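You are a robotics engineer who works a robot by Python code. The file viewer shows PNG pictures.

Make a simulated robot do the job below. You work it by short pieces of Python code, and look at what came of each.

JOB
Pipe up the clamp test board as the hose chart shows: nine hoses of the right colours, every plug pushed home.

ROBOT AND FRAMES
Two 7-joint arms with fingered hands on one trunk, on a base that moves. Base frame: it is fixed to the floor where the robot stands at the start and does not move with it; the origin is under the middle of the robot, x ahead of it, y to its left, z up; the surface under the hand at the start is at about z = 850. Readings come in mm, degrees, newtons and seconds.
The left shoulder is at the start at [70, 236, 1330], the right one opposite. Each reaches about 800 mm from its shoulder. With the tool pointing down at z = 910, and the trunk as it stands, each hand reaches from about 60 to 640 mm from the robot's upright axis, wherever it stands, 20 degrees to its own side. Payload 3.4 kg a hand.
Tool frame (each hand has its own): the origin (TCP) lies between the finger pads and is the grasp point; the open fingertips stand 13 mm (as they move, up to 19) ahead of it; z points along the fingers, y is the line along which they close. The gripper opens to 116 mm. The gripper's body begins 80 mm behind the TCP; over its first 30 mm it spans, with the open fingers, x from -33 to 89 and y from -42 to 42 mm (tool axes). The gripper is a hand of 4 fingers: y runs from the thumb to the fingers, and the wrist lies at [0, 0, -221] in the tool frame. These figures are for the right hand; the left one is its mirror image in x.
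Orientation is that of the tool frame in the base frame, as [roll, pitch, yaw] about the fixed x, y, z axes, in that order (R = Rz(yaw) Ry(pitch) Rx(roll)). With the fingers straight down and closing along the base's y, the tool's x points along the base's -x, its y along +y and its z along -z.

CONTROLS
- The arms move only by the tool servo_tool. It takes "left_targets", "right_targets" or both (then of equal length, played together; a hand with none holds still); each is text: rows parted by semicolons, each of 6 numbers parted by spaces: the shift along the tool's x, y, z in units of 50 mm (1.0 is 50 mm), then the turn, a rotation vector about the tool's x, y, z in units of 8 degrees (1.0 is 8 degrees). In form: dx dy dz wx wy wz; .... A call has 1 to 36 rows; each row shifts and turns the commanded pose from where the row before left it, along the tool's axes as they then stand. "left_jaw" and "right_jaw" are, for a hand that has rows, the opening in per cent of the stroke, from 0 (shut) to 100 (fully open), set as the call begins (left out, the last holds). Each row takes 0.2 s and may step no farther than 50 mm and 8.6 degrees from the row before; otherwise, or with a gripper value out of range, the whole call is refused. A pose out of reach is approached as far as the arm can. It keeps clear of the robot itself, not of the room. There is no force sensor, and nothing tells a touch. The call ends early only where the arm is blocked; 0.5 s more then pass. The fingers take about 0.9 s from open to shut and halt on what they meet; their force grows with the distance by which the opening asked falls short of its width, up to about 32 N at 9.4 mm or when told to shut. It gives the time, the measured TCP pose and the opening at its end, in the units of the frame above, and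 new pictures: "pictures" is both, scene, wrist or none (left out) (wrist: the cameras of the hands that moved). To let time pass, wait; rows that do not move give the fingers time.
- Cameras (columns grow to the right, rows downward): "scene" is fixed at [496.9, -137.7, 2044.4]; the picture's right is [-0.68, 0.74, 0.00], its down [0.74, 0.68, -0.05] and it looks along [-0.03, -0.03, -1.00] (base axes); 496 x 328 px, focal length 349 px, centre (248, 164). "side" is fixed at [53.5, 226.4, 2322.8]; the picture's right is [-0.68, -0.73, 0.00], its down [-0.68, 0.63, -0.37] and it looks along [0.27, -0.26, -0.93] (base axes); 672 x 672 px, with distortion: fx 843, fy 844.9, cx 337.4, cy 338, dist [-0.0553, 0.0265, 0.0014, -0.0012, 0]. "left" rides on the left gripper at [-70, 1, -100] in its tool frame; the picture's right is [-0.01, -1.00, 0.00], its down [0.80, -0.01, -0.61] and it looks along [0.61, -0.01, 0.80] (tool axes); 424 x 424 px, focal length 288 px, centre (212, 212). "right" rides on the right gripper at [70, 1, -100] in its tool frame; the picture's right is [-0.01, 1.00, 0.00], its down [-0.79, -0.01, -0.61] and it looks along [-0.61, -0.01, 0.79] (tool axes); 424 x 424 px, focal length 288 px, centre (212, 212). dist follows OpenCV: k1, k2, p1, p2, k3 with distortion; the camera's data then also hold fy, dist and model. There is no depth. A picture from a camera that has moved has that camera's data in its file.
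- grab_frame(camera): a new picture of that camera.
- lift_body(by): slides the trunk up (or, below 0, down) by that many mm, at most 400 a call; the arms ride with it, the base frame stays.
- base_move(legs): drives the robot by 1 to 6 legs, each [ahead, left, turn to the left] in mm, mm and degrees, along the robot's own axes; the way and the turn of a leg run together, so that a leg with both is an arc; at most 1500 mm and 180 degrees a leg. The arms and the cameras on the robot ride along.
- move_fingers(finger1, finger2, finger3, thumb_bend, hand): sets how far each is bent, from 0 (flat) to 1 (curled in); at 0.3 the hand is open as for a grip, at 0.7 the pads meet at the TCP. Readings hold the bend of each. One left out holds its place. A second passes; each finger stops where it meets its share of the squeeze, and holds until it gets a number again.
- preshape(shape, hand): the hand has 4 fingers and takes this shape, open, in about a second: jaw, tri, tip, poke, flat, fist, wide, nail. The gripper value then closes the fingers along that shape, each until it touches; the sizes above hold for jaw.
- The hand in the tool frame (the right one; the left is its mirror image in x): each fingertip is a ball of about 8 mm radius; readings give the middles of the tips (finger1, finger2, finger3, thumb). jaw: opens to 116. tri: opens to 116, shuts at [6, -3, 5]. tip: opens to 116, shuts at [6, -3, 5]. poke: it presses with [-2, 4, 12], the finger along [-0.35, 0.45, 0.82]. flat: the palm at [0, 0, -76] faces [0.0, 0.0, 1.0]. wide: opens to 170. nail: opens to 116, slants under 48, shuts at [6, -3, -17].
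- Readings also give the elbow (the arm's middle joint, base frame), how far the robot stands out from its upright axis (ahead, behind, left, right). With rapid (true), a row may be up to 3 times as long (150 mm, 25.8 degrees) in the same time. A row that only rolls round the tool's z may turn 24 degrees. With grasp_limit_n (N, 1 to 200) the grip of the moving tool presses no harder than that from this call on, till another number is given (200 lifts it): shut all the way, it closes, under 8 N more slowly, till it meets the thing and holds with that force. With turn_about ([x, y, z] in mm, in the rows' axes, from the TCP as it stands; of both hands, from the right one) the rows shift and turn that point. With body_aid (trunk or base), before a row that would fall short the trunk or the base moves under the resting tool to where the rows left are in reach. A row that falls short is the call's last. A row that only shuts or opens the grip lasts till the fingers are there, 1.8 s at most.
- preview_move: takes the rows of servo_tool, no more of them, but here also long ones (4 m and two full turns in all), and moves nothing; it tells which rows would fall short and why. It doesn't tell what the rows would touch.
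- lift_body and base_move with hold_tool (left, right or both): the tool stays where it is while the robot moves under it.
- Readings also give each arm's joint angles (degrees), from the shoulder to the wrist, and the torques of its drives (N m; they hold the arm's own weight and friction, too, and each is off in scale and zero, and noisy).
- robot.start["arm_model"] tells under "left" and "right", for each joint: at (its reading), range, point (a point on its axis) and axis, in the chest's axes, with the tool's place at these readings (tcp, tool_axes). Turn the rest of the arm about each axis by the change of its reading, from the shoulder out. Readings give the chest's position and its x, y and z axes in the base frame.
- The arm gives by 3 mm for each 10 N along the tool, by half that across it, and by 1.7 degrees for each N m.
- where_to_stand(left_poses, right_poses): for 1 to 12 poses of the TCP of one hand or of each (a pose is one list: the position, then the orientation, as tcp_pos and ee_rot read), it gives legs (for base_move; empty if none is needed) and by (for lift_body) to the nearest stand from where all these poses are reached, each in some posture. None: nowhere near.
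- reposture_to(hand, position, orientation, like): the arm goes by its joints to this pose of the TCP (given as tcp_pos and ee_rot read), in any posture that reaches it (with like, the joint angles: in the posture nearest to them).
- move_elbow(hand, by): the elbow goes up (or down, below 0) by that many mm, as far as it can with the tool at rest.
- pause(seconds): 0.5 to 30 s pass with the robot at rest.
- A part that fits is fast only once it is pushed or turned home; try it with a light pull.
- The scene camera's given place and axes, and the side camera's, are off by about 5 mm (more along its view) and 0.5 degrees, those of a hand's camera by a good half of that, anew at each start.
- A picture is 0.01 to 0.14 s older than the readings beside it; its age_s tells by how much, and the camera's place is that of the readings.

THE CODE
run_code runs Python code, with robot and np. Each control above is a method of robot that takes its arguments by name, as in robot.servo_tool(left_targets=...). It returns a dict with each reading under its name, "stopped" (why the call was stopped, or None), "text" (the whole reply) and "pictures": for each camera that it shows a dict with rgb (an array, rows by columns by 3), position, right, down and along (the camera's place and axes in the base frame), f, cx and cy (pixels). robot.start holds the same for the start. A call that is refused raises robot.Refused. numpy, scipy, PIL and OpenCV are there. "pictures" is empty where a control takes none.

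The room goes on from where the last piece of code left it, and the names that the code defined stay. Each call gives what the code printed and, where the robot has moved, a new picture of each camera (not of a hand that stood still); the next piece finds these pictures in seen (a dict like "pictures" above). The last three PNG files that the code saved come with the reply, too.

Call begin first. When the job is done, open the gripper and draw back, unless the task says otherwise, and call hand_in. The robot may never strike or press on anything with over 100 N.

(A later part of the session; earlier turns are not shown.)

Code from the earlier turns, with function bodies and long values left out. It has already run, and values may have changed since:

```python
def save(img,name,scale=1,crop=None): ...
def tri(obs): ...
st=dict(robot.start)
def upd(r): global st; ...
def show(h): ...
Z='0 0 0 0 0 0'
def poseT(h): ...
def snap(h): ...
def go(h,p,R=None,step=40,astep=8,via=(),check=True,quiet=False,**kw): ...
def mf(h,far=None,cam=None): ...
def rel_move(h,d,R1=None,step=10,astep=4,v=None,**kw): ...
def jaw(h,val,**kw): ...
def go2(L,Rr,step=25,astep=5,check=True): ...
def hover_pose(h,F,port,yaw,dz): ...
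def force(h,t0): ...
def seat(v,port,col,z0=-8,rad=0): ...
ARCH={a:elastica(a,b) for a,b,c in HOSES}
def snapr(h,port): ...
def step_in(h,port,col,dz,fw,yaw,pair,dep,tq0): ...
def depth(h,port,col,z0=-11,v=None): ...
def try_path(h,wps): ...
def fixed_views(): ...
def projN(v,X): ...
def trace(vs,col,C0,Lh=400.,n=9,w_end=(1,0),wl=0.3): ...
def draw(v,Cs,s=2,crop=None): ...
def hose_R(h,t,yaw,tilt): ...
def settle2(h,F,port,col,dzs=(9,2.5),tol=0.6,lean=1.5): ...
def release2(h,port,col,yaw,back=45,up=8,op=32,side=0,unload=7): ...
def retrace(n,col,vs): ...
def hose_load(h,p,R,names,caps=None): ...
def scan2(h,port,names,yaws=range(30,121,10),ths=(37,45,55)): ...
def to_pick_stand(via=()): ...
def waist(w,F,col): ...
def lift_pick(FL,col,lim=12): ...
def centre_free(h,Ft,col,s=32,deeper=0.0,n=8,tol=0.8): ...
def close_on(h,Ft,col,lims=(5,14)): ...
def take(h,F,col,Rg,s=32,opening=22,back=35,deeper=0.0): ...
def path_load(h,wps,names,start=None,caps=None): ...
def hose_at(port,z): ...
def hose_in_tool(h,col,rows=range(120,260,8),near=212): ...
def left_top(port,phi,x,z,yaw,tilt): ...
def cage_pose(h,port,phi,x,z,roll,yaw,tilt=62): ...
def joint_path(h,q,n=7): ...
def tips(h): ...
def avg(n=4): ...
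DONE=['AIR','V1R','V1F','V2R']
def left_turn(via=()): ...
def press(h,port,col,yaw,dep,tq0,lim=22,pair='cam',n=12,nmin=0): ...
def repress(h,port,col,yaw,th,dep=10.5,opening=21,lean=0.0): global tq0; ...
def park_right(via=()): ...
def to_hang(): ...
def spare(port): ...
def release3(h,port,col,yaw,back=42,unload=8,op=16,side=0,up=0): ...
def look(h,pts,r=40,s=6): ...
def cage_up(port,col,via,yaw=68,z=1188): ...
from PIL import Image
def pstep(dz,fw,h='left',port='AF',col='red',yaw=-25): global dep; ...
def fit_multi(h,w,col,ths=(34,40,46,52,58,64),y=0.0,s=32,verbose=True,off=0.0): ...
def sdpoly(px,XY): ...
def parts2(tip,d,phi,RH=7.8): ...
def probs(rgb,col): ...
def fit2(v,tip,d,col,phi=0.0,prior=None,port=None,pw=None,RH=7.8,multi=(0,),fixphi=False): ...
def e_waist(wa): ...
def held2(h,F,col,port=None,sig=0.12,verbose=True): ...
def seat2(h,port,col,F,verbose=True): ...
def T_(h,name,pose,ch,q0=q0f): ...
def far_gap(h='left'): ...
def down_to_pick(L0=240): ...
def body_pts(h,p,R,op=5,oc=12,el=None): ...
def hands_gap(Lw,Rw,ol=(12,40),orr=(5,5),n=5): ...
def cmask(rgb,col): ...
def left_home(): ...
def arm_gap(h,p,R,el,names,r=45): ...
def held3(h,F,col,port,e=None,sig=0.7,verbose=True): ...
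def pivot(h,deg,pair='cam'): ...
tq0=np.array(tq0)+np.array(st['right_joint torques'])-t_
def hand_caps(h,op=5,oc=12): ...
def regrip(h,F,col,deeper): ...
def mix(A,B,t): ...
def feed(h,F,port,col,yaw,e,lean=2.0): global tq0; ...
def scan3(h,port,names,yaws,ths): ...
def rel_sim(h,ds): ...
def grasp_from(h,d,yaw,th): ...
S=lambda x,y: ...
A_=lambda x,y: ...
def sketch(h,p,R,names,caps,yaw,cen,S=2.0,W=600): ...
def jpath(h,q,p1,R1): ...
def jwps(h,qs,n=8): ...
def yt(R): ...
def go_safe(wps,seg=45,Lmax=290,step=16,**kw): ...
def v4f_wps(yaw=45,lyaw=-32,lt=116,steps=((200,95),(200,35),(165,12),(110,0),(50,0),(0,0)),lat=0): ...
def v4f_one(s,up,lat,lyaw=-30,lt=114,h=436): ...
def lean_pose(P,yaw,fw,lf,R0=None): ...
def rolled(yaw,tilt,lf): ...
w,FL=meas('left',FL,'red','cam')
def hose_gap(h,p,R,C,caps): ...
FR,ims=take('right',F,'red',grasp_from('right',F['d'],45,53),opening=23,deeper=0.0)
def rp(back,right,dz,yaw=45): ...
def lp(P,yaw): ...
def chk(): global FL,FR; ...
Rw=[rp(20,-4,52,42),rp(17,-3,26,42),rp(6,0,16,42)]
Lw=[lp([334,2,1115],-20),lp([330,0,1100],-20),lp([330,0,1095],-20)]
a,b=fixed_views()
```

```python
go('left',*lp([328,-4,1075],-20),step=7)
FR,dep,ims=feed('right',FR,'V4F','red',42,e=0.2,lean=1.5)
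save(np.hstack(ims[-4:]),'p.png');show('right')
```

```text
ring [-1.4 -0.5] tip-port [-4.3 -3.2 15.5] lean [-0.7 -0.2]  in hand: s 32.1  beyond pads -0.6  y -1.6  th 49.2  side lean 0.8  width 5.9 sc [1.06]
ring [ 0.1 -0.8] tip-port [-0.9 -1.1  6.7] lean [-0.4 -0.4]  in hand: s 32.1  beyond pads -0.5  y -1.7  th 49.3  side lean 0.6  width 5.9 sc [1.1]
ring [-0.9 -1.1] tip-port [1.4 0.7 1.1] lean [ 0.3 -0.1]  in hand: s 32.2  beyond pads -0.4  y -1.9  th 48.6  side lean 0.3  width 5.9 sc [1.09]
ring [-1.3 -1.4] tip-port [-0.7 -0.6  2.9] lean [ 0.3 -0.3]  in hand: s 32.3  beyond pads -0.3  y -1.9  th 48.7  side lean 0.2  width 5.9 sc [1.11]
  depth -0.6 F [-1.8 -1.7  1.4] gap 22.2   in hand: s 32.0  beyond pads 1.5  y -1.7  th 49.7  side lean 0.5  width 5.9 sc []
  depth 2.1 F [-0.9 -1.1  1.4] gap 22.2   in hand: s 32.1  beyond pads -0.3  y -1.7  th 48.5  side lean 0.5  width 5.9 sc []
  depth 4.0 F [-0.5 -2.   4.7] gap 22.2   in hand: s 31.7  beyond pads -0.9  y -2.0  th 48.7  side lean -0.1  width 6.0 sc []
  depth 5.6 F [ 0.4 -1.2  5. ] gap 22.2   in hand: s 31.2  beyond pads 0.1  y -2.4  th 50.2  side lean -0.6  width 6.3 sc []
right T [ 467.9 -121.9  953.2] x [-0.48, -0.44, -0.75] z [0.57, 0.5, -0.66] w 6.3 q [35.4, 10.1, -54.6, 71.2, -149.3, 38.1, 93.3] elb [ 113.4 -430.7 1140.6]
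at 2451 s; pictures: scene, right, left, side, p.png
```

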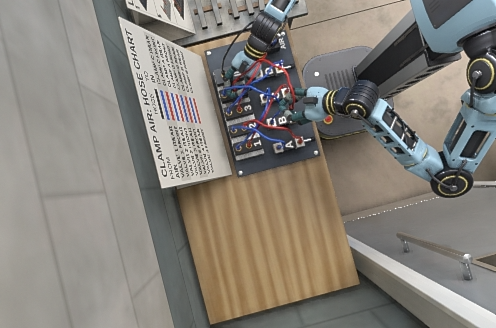

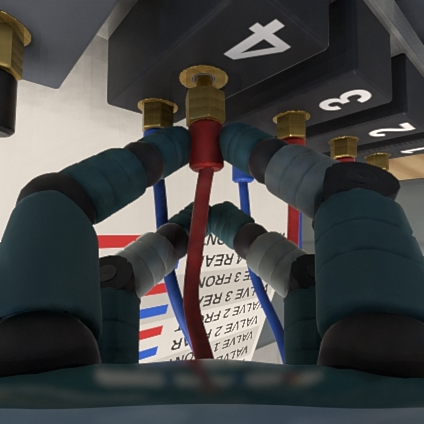

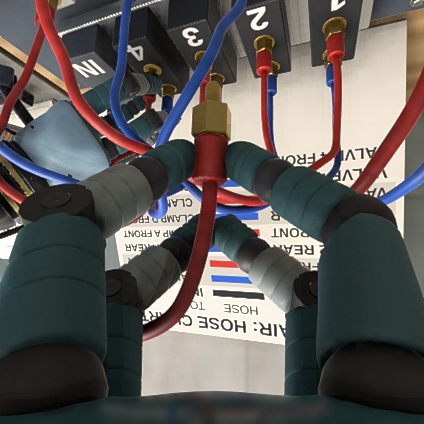

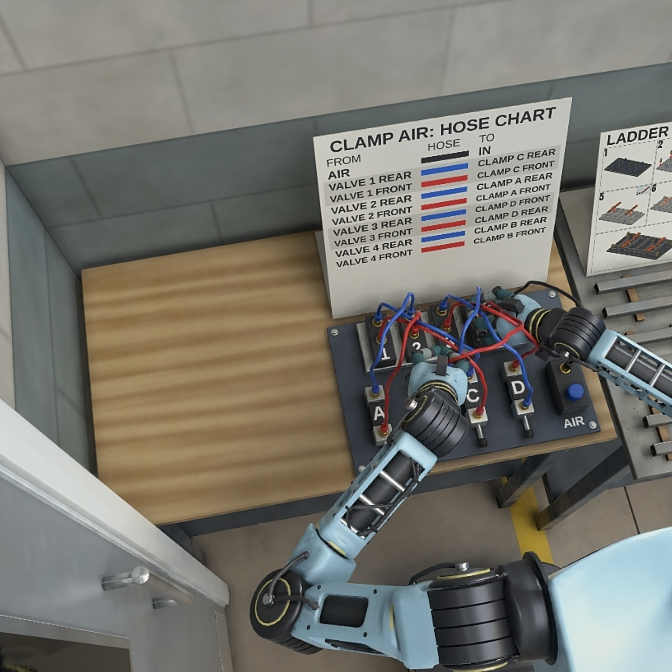

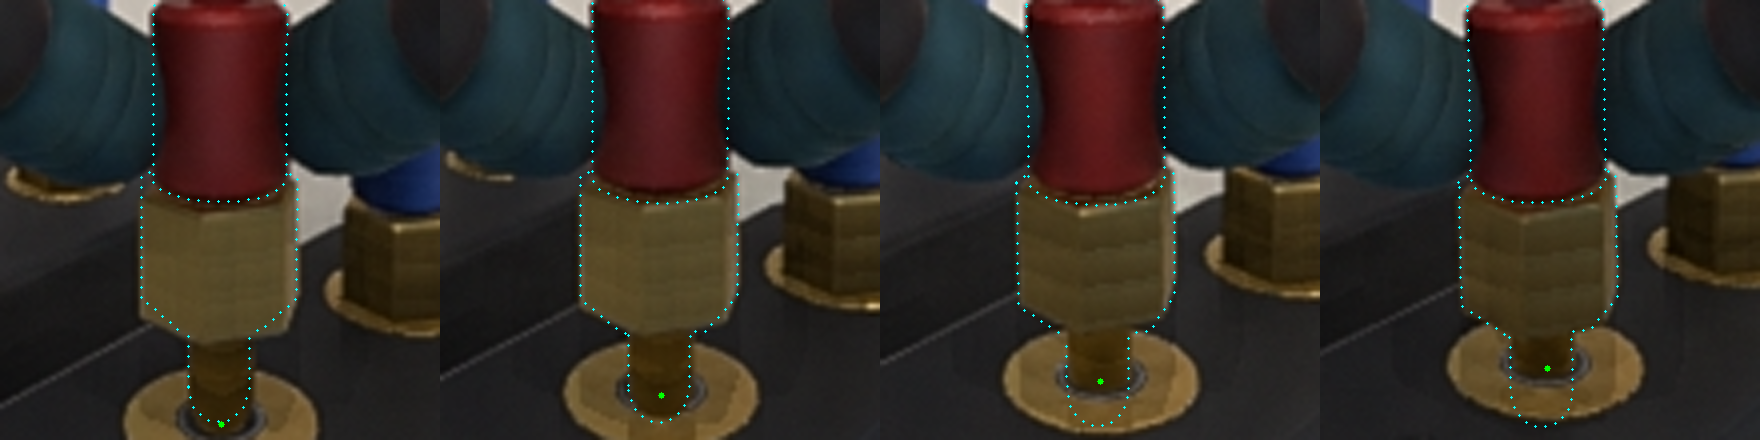

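```python
import inspect
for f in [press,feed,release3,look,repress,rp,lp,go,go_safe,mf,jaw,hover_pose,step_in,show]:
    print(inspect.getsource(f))
```

```text
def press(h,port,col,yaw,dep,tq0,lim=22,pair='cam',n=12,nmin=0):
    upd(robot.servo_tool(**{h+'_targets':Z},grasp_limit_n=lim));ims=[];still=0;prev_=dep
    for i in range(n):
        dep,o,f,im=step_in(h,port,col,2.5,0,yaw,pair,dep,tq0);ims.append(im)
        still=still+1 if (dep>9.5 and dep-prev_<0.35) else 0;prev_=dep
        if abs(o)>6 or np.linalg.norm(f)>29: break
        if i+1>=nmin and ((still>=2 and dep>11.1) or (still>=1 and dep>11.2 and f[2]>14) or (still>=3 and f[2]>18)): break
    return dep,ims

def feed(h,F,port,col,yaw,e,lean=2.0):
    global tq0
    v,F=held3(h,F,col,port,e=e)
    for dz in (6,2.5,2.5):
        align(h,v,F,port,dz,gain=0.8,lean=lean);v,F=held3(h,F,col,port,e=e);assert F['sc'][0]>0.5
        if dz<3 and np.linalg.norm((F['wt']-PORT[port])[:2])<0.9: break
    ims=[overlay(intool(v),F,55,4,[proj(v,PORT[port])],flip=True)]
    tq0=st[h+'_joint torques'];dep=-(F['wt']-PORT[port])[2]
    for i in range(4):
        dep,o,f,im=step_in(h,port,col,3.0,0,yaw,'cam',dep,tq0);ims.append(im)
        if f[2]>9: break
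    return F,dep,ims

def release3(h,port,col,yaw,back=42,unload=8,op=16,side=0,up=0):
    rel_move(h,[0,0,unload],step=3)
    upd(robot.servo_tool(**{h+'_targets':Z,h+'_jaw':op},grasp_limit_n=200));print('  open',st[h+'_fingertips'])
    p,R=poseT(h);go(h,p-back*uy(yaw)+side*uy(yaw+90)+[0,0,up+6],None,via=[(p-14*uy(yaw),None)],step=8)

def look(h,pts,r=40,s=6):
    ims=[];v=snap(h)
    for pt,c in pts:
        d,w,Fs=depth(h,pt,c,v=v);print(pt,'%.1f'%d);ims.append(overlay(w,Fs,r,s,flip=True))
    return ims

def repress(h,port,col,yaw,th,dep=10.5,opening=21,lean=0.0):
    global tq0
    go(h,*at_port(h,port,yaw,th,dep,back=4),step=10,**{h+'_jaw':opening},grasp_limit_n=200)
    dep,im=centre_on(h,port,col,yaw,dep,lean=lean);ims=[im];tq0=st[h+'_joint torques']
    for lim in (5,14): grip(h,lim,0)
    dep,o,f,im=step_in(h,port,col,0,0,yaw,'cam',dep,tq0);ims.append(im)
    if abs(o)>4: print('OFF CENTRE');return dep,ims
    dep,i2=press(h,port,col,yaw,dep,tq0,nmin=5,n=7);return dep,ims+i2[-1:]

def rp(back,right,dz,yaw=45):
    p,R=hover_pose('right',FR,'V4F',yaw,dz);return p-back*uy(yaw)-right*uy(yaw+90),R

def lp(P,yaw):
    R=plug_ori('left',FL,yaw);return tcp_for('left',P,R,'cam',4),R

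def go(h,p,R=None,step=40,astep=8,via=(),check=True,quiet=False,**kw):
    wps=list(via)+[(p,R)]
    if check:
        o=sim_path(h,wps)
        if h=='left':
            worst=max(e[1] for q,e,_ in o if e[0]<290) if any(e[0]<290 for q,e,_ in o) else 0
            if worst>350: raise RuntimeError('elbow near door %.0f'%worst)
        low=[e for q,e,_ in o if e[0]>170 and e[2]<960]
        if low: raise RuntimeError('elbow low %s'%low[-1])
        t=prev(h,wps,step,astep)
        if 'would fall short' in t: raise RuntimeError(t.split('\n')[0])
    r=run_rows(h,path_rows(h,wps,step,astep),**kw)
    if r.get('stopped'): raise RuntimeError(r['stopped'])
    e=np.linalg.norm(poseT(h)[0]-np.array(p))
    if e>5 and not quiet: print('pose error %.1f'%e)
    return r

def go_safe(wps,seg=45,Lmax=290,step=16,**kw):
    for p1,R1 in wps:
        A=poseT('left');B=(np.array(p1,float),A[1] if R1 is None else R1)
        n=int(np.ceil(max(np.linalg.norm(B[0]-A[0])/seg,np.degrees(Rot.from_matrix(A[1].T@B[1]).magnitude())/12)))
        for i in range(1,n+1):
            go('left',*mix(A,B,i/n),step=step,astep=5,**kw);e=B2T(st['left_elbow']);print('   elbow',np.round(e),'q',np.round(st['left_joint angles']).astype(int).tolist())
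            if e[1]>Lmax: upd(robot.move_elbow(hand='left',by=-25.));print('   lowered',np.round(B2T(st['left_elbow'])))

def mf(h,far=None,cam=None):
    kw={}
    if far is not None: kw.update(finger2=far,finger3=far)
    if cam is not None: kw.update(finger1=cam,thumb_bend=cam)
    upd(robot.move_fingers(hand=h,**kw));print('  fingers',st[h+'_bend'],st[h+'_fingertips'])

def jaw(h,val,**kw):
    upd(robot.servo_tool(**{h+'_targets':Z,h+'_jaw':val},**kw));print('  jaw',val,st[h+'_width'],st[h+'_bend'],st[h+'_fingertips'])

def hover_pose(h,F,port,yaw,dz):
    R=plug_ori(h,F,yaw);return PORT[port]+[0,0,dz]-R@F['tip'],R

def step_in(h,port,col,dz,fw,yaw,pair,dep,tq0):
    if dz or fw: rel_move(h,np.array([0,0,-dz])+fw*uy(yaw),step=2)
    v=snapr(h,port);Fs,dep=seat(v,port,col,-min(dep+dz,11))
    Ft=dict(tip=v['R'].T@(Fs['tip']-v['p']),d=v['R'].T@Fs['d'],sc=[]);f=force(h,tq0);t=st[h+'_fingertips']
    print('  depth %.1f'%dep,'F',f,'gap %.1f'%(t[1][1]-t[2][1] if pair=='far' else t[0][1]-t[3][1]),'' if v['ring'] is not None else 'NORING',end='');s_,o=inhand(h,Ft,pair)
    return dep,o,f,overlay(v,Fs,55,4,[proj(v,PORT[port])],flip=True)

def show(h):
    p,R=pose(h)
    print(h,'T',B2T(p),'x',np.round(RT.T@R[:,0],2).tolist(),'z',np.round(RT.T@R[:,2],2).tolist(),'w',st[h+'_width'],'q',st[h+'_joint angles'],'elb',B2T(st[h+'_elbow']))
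at 2451 s; pictures: none, as the robot has not moved
```

```python
dep,ims=press('right','V4F','red',42,dep,tq0)
save(ims[-6:],'/tmp/a.png') if True else None
show('right');show('left')
```

```text
depth 5.9 F [ 1.  -0.5  7.2] gap 22.2   in hand: s 31.5  beyond pads 1.0  y -1.8  th 49.1  side lean -0.1  width 7.1 sc []
  depth 7.0 F [ 2.2 -0.4  8.9] gap 22.2   in hand: s 31.3  beyond pads -0.9  y -2.2  th 48.3  side lean -0.8  width 7.0 sc []
  depth 7.8 F [ 4.3  0.6 11. ] gap 22.2   in hand: s 31.0  beyond pads -0.8  y -2.2  th 48.5  side lean -0.8  width 7.1 sc []
  depth 11.7 F [7.4 2.5 8.2] gap 22.2   in hand: s 30.2  beyond pads -1.4  y -1.9  th 50.2  side lean 0.3  width 7.2 sc []
  depth 11.5 F [12.7  4.4 10.3] gap 22.2   in hand: s 29.6  beyond pads -1.6  y -1.9  th 50.1  side lean 0.4  width 7.4 sc []
  depth 11.3 F [16.7  7.1 11.8] gap 22.2   in hand: s 30.0  beyond pads 0.3  y -1.8  th 50.5  side lean 0.7  width 7.4 sc []
Traceback (most recent call last):
  File "code425", line 2, in <module>
    save(ims[-6:],'/tmp/a.png') if True else None
    ~~~~^^^^^^^^^^^^^^^^^^^^^^^
  File "code1", line 11, in save
    im=Image.fromarray(img)
AttributeError: 'list' object has no attribute '__array_interface__'
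at 2456 s; pictures: scene, right, side
```

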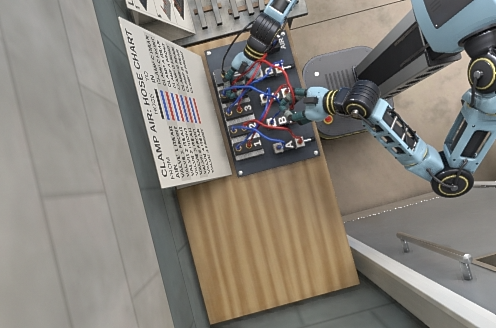

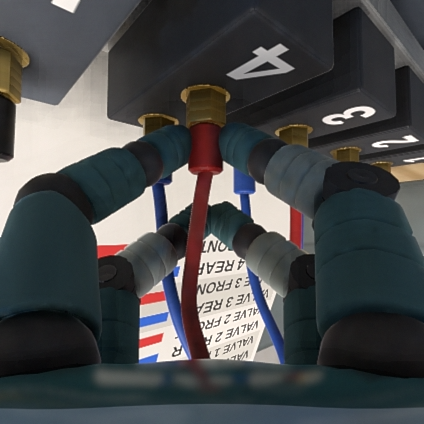

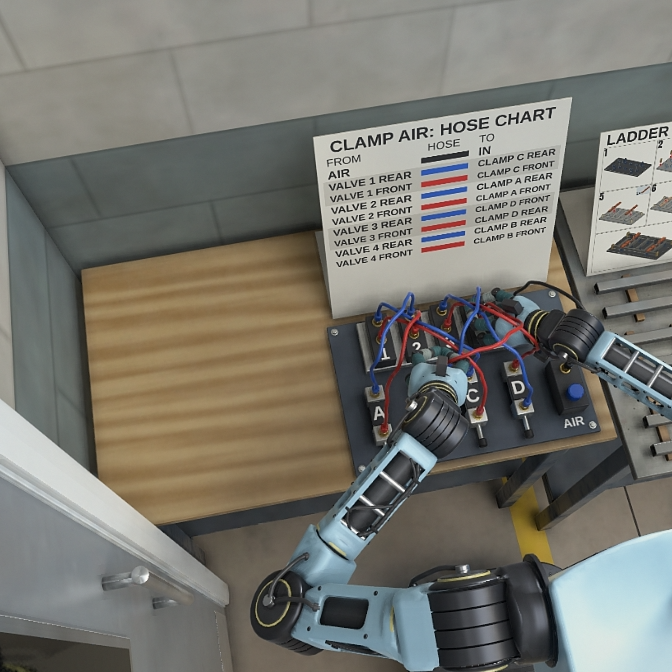

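```python
show('right');show('left')
rel_move('right',[0,0,7],step=3)
print(force('right',tq0), st['right_bend'], st['right_fingertips'])
v=snapr('right','V4F');Fs,d_=seat(v,'V4F','red',-11);print(d_)
show('right')
```

```text
right T [ 469.1 -122.1  945.4] x [-0.48, -0.44, -0.76] z [0.57, 0.5, -0.65] w 7.4 q [35.5, 9.3, -54.8, 68.5, -148.5, 36.0, 91.9] elb [ 110.8 -425.9 1138.5]
left T [ 337.4   -9.5 1088.9] x [0.7, -0.24, 0.67] z [0.63, -0.25, -0.74] w 5.9 q [8.7, 48.7, -26.2, 135.9, 29.7, -72.8, -57.3] elb [   5.1  262.7 1167. ]
[3.2 0.2 5.5] [0.69, 0.72, 0.72, 0.65] [[19.0, 9.5, 3.8], [-18.7, 5.8, 3.6], [-18.8, -5.1, 4.1], [17.8, -12.7, 3.9]]
11.609651774882423
right T [ 468.8 -121.9  946.1] x [-0.49, -0.45, -0.75] z [0.57, 0.5, -0.66] w 7.3 q [35.3, 9.5, -54.6, 69.4, -148.9, 36.9, 92.3] elb [ 114.1 -427.9 1137.8]
at 2457 s; pictures: scene, side
```

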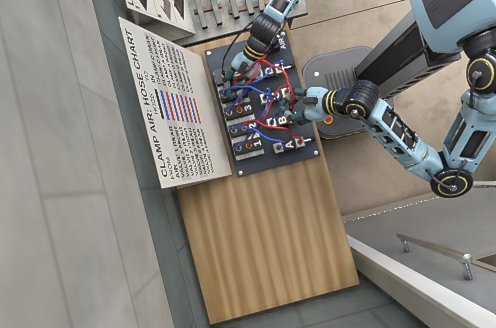

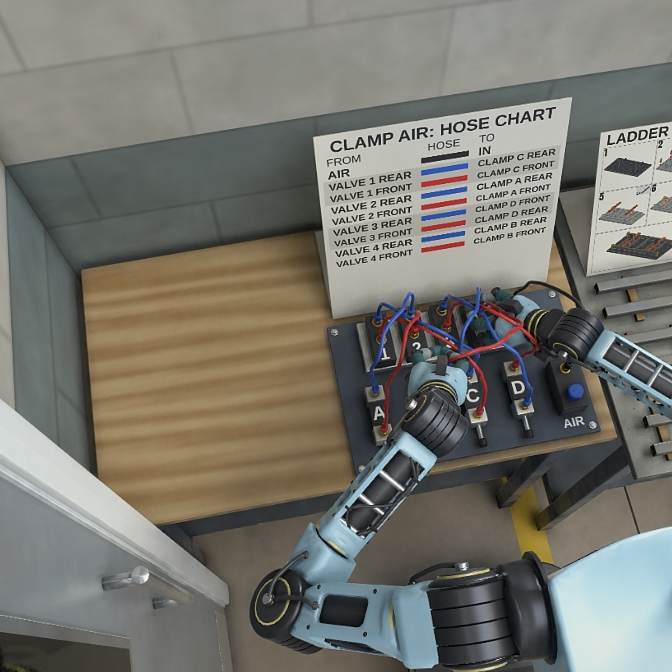

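```python
rel_move('right',[0,0,2.5],step=3)
upd(robot.servo_tool(right_targets=Z,right_jaw=15,grasp_limit_n=200));print(st['right_fingertips'],st['right_bend'],force('right',tq0))
v=snapr('right','V4F');Fs,d_=seat(v,'V4F','red',-11);print(d_)
def views(name='/tmp/v.png',hs=('right','left'),crop=(380,270,600,450),s=4):
    ims=[]
    sd=robot.grab_frame(camera='side')['pictures']['side']['rgb']
    a=np.array(Image.fromarray(sd).crop(crop).resize(((crop[2]-crop[0])*s,(crop[3]-crop[1])*s),Image.LANCZOS))
    save(a,'/tmp/side.png')
    if hs:
        for h in hs:
            im=robot.grab_frame(camera=h)['pictures'][h]['rgb'][::-1,::-1] if True else None
            ims.append(np.array(Image.fromarray(im.copy()).resize((848,848),Image.LANCZOS)))
        save(np.hstack(ims),name)
views()
```

```text
[[19.5, 16.0, 4.5], [-19.8, 16.3, 5.7], [-19.6, -16.2, 3.9], [18.1, -16.8, 4.9]] [0.64, 0.64, 0.65, 0.64] [-5.7 -2.1  1.4]
11.298744520520472
at 2459 s; pictures: scene, right, side, side.png, v.png
```

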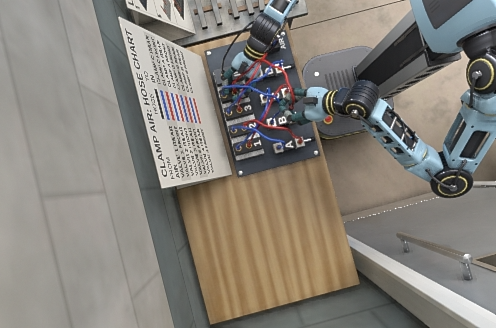

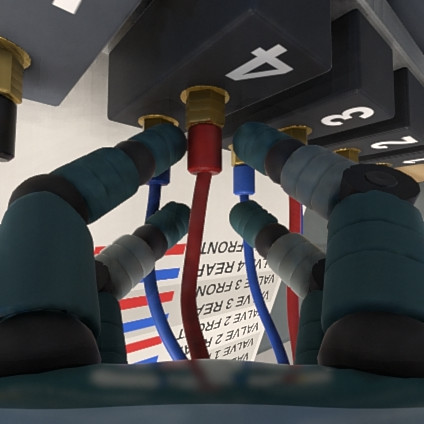

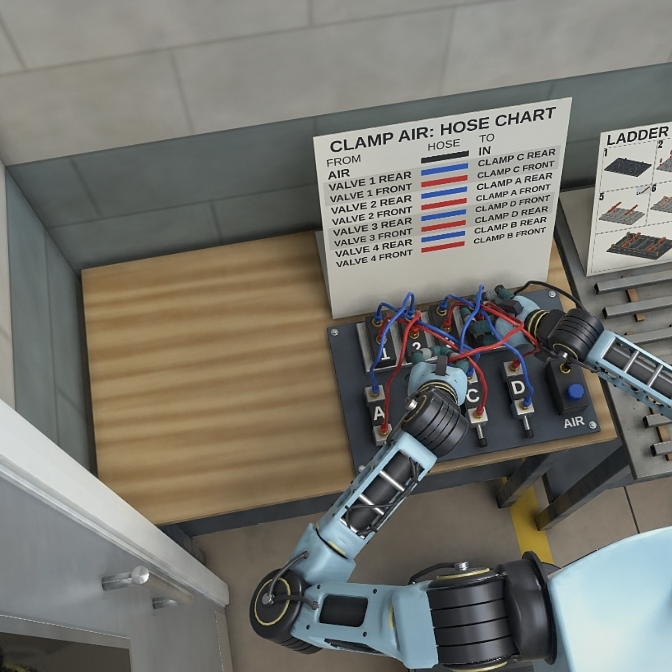

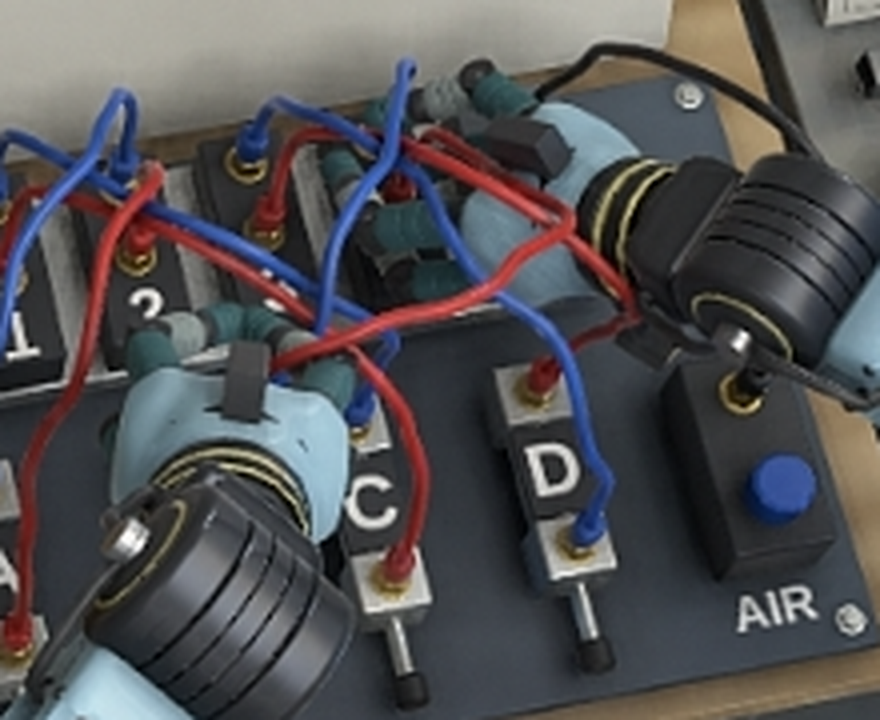

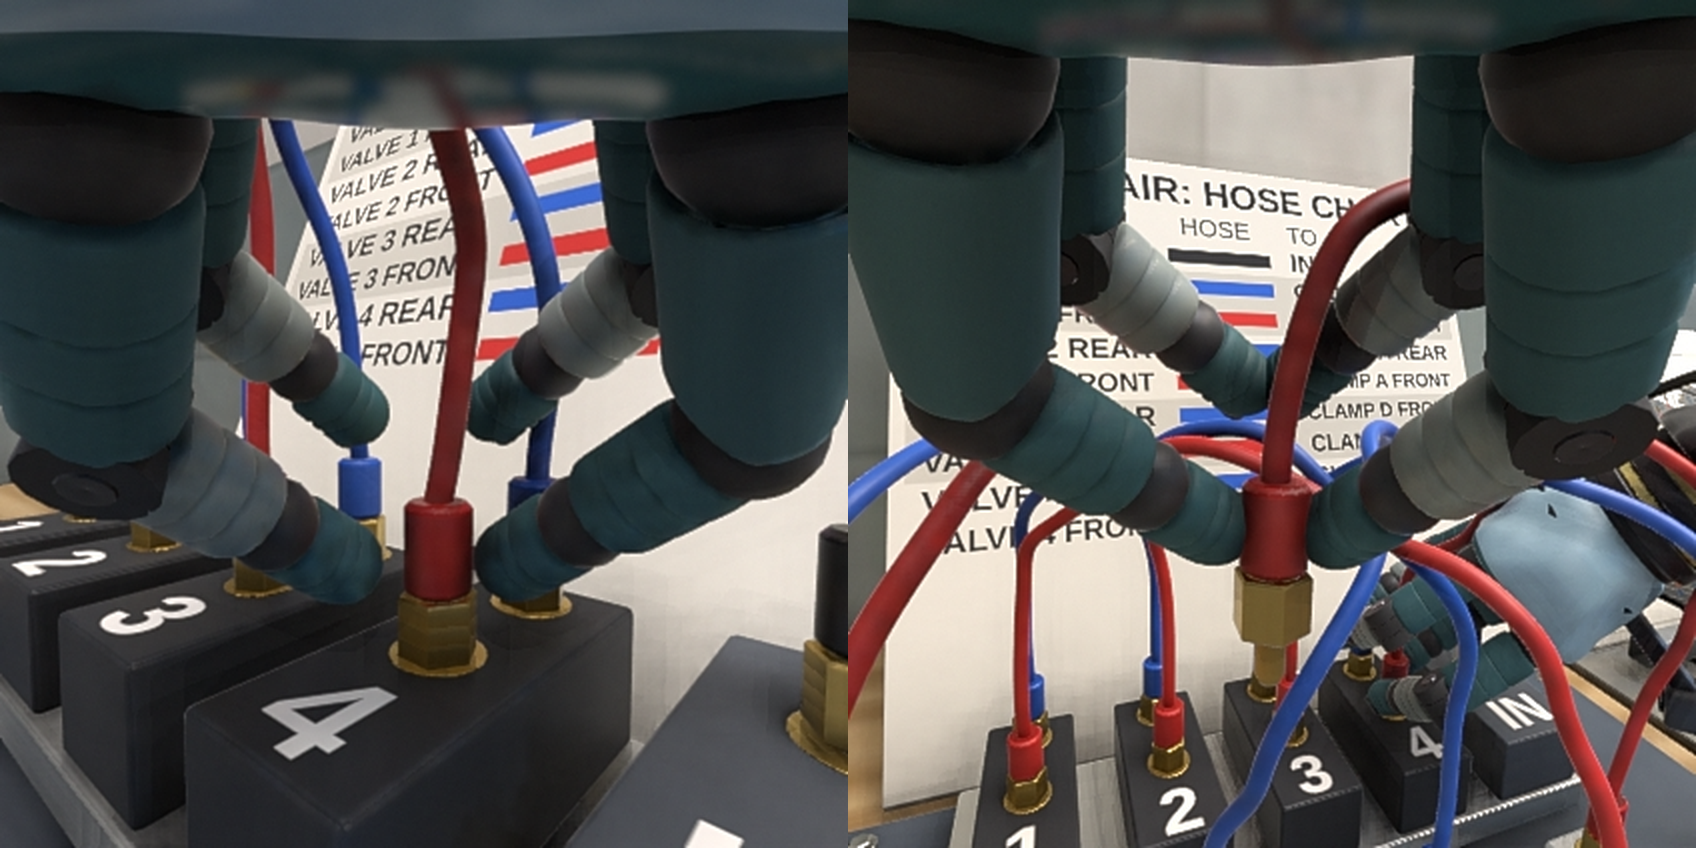

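```python
print(poseT('right')[0], rp(0,0,-11,42)[0], rp(6,0,16,42)[0])
tq1=st['right_joint torques']
for a in [(8,2,0,42),(14,1,14,42),(20,-1,26,42)]:
    go('right',*rp(*a),step=6);print(a,force('right',tq1))
v=snap('right');d_,w,Fs=depth('right','V4F','red',v=v);print(d_)
views()
```

```text
[ 468.9 -121.1  946.1] [ 469.8 -122.   948.4] [ 465.3 -126.   975.4]
(8, 2, 0, 42) [ 3.2  2.2 -0.8]
(14, 1, 14, 42) [ 6.2  3.5 -1.3]
(20, -1, 26, 42) [ 7.   4.1 -1.7]
11.066645104253553
at 2463 s; pictures: scene, right, side, side.png, v.png
```

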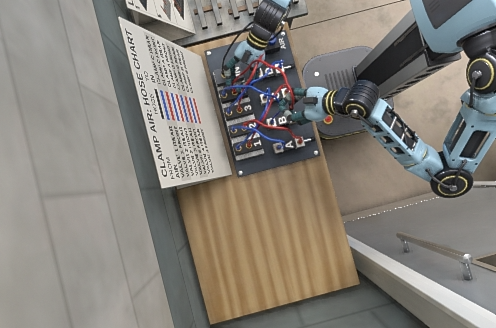

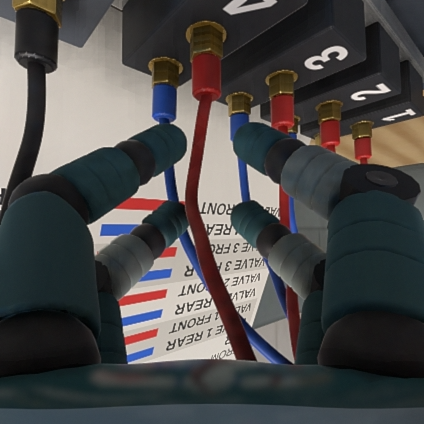

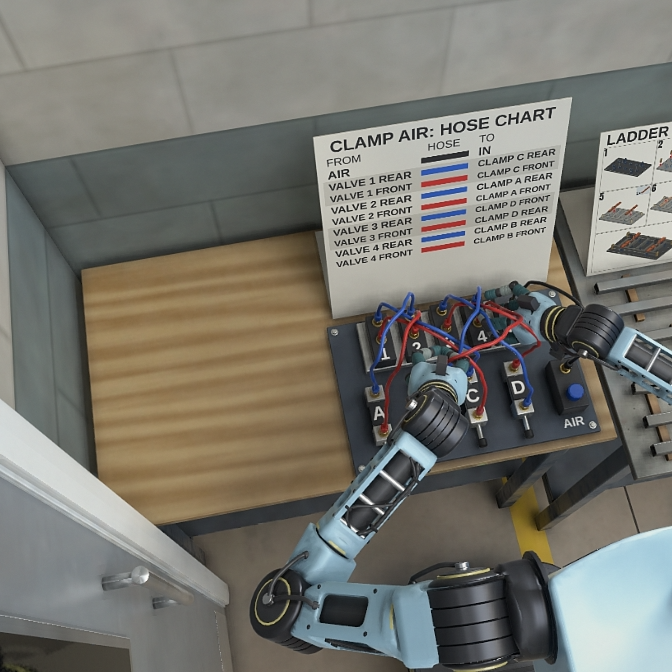

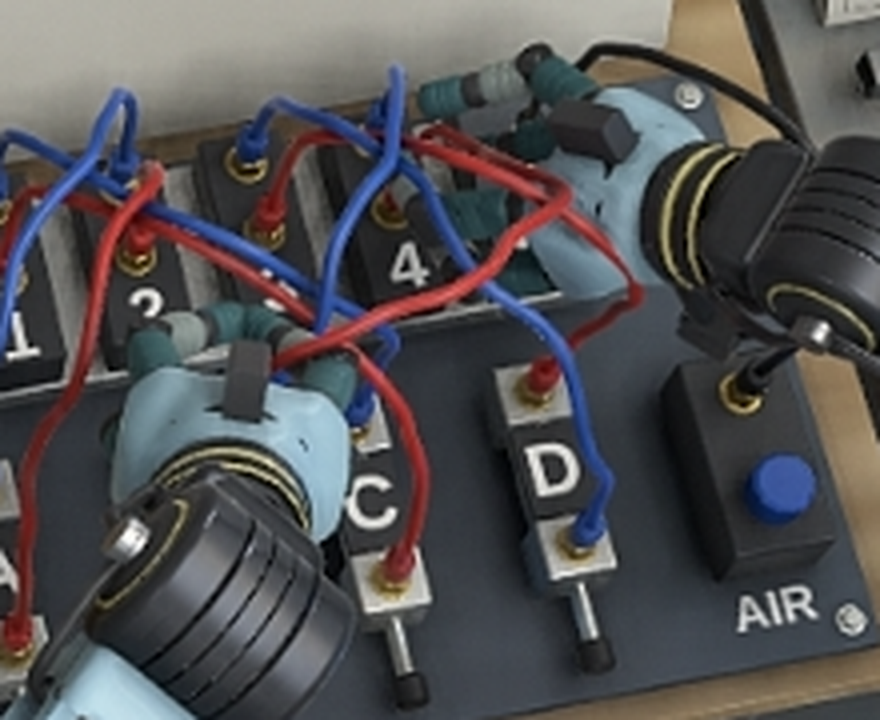

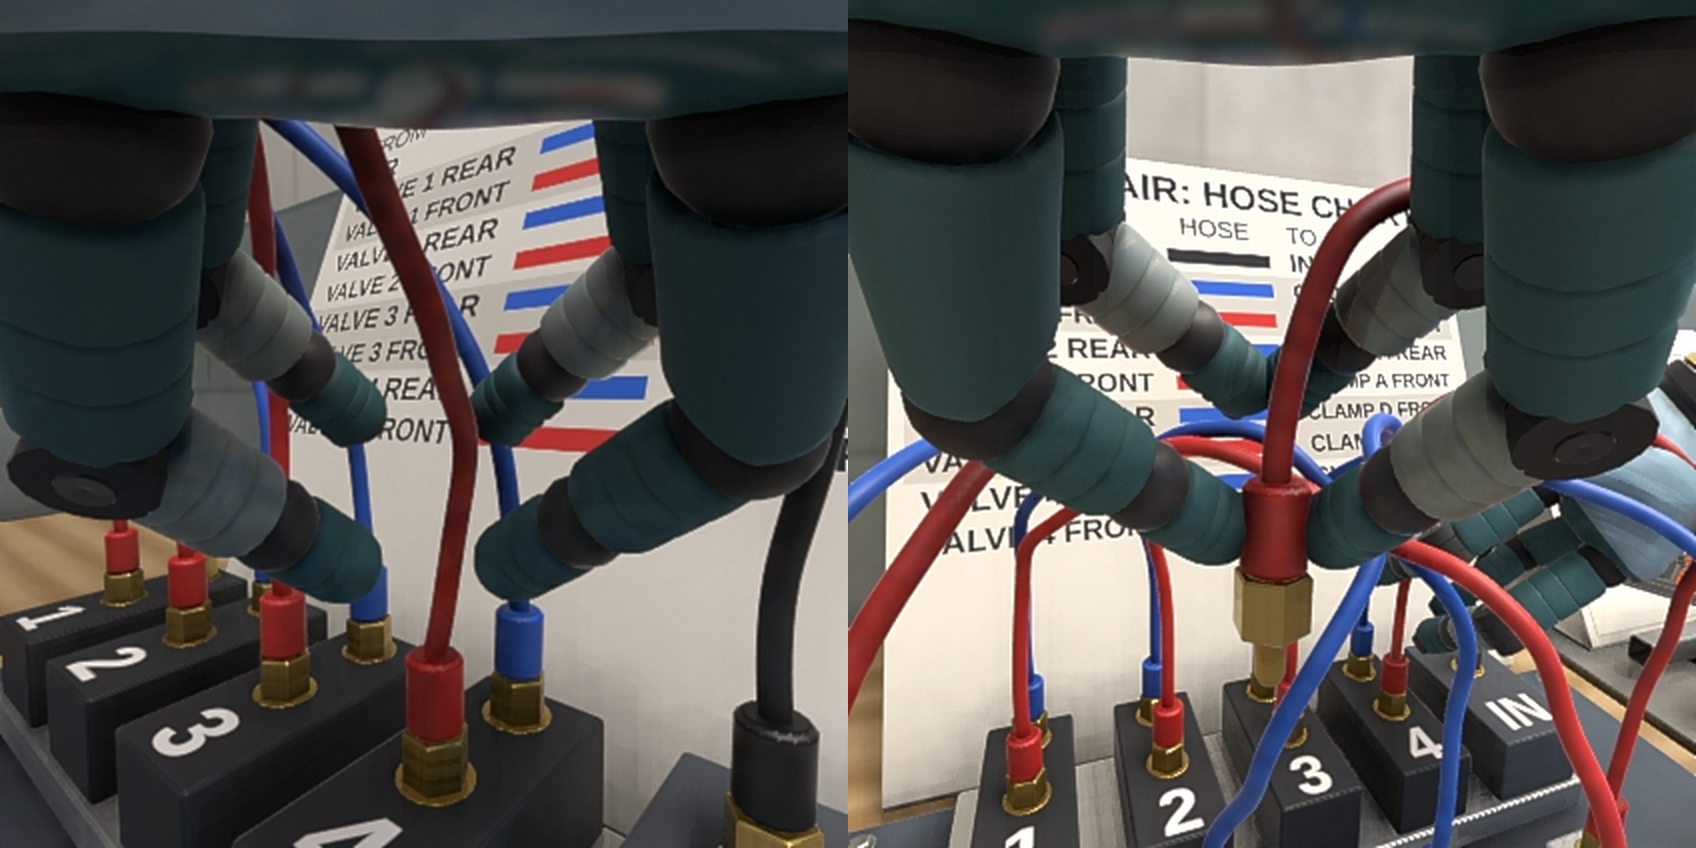

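```python
np.set_printoptions(suppress=True,precision=1,linewidth=200)
for n in ['V3F','AIR','V4R','V3R']:
    A=np.array(ARCH[n]);print(n,A.shape);print(np.round(A[::max(1,len(A)//12)]).astype(int).tolist())
```

```text
V3F (41, 3)
[[463, -70, 941], [464, -69, 970], [464, -72, 998], [461, -82, 1026], [451, -99, 1051], [437, -119, 1072], [422, -134, 1087], [404, -153, 1091], [383, -176, 1079], [371, -192, 1056], [368, -196, 1026], [369, -189, 996], [370, -181, 966], [372, -177, 936]]
AIR (41, 3)
[[354, -267, 931], [350, -266, 961], [346, -270, 991], [349, -278, 1023], [354, -278, 1053], [363, -269, 1080], [382, -256, 1097], [406, -243, 1098], [430, -230, 1083], [451, -218, 1063], [467, -209, 1040], [478, -202, 1012], [483, -197, 981], [484, -195, 951]]
V4R (28, 3)
[[499, -129, 941], [490, -123, 1003], [466, -110, 1058], [443, -100, 1081], [413, -79, 1092], [380, -58, 1074], [367, -52, 1063], [356, -43, 1048], [350, -32, 1032], [351, -22, 1014], [358, -15, 996], [365, -11, 977], [369, -9, 957], [371, -7, 936]]
V3R (41, 3)
[[497, -69, 941], [495, -69, 970], [487, -71, 997], [473, -75, 1024], [455, -87, 1046], [434, -102, 1060], [408, -110, 1067], [381, -122, 1067], [355, -141, 1062], [332, -153, 1047], [316, -160, 1023], [308, -169, 995], [304, -176, 966], [301, -177, 935]]
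at 2463 s; pictures: none, as the robot has not moved
```

```python
vs=fixed_views()+[snap('left'),snap('right')]
sd,sc,vl,vr=vs
print([k for k in sd.keys()])
big=lambda v,crop,s:np.array(Image.fromarray(v['rgb']).crop(crop).resize(((crop[2]-crop[0])*s,(crop[3]-crop[1])*s),Image.LANCZOS))
save(big(sc,(205,20,325,140),8),'/tmp/sc.png')
p,R=poseT('left');print(p+R@FL['tip'],R@FL['d'])
```

```text
['position', 'right', 'down', 'along', 'f', 'cx', 'cy', 'fy', 'dist', 'model', 'age_s', 'rgb']
[ 325.6   -6.4 1041.7] [-0. -0. -1.]
at 2463 s; pictures: sc.png
```

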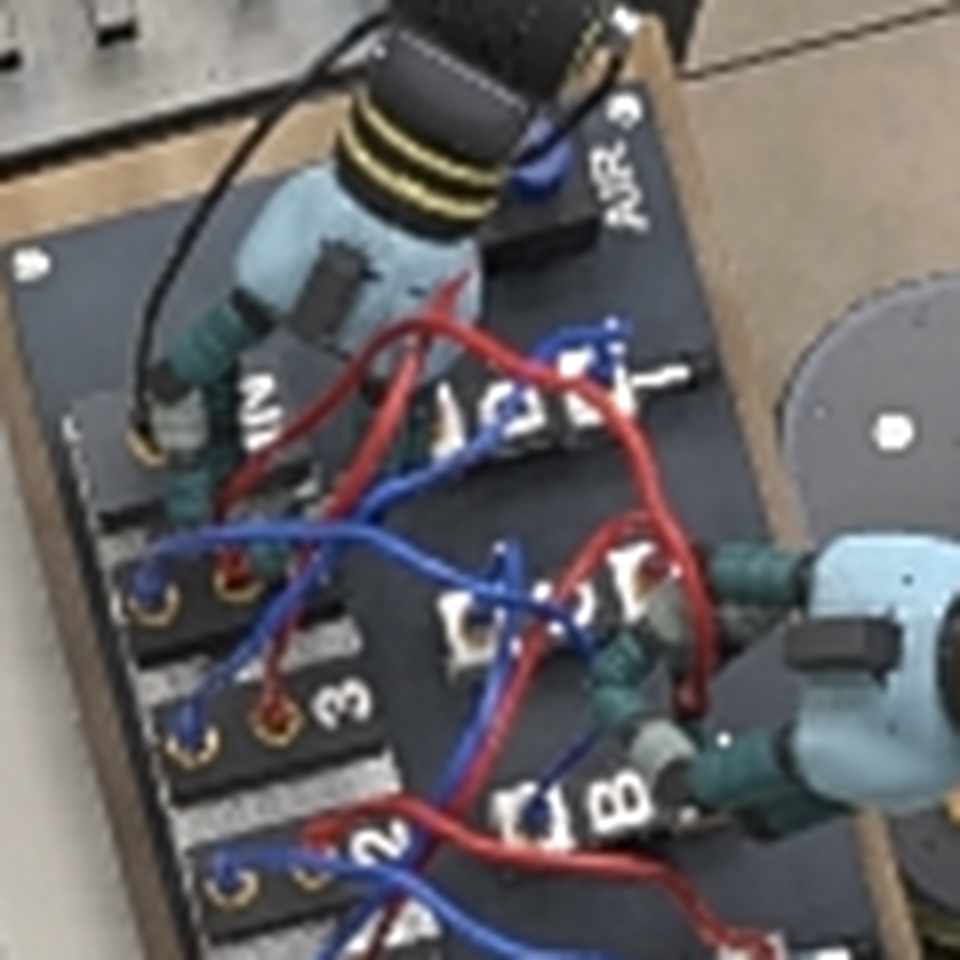

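```python
S=lambda u,v:(sc,205+u/8,20+v/8);D=lambda u,v:(sd,380+u/4,270+v/4)
for a,b in [((425,320),(570,200)),((225,500),(432,132)),((600,400),(490,280)),((700,600),(320,350))]:
    print(tri([S(*a),D(*b)]))
C0=np.array([[464,-130,941],[464,-135,980],[445,-150,1030],tri([S(425,320),D(570,200)])[0],tri([S(600,400),D(490,280)])[0],[322,-45,1140],[326,-6,1072]],float)
C4=trace(vs,'red',C0,w_end=(1,1),n=11)
print(np.round(C4[::2]).astype(int).tolist())
p,R=poseT('right');print(np.round((C4[:20]-p)@R).astype(int).tolist())
save(np.hstack([draw(sc,[C4],6,(205,20,325,140)),draw(sd,[C4],4,(380,270,600,450))]),'/tmp/a.png')
save(np.hstack([draw(vr,[C4],2)[::-1,::-1],draw(vl,[C4],2)[::-1,::-1]]),'/tmp/b.png')
```

```text
(array([ 384.7, -154.8, 1094.7]), [0.3, 0.3])
(array([ 463.6, -136.3,  996.3]), [2.2, 2.2])
(array([ 341. , -101.7, 1139.5]), [1.5, 1.5])
(array([ 325.3,  -31.4, 1137.3]), [2.4, 2.4])
[[464, -130, 941], [467, -132, 962], [468, -137, 981], [461, -141, 996], [448, -145, 1008], [436, -149, 1022], [422, -154, 1036], [404, -160, 1050], [389, -161, 1067], [381, -155, 1086], [376, -143, 1104], [365, -128, 1117], [353, -112, 1127], [343, -94, 1135], [336, -75, 1142], [331, -53, 1145], [328, -34, 1143], [327, -22, 1133], [326, -14, 1116], [326, -10, 1095], [326, -6, 1072]]
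[[25, -3, 38], [17, -4, 32], [9, -6, 25], [2, -9, 18], [-4, -11, 11], [-7, -11, 3], [-9, -9, -5], [-10, -6, -14], [-11, -3, -22], [-12, 0, -31], [-13, 2, -40], [-15, 5, -49], [-15, 8, -60], [-15, 12, -71], [-15, 16, -82], [-16, 21, -93], [-19, 26, -102], [-25, 30, -110], [-32, 35, -116], [-41, 41, -121]]
at 2463 s; pictures: a.png, b.png
```

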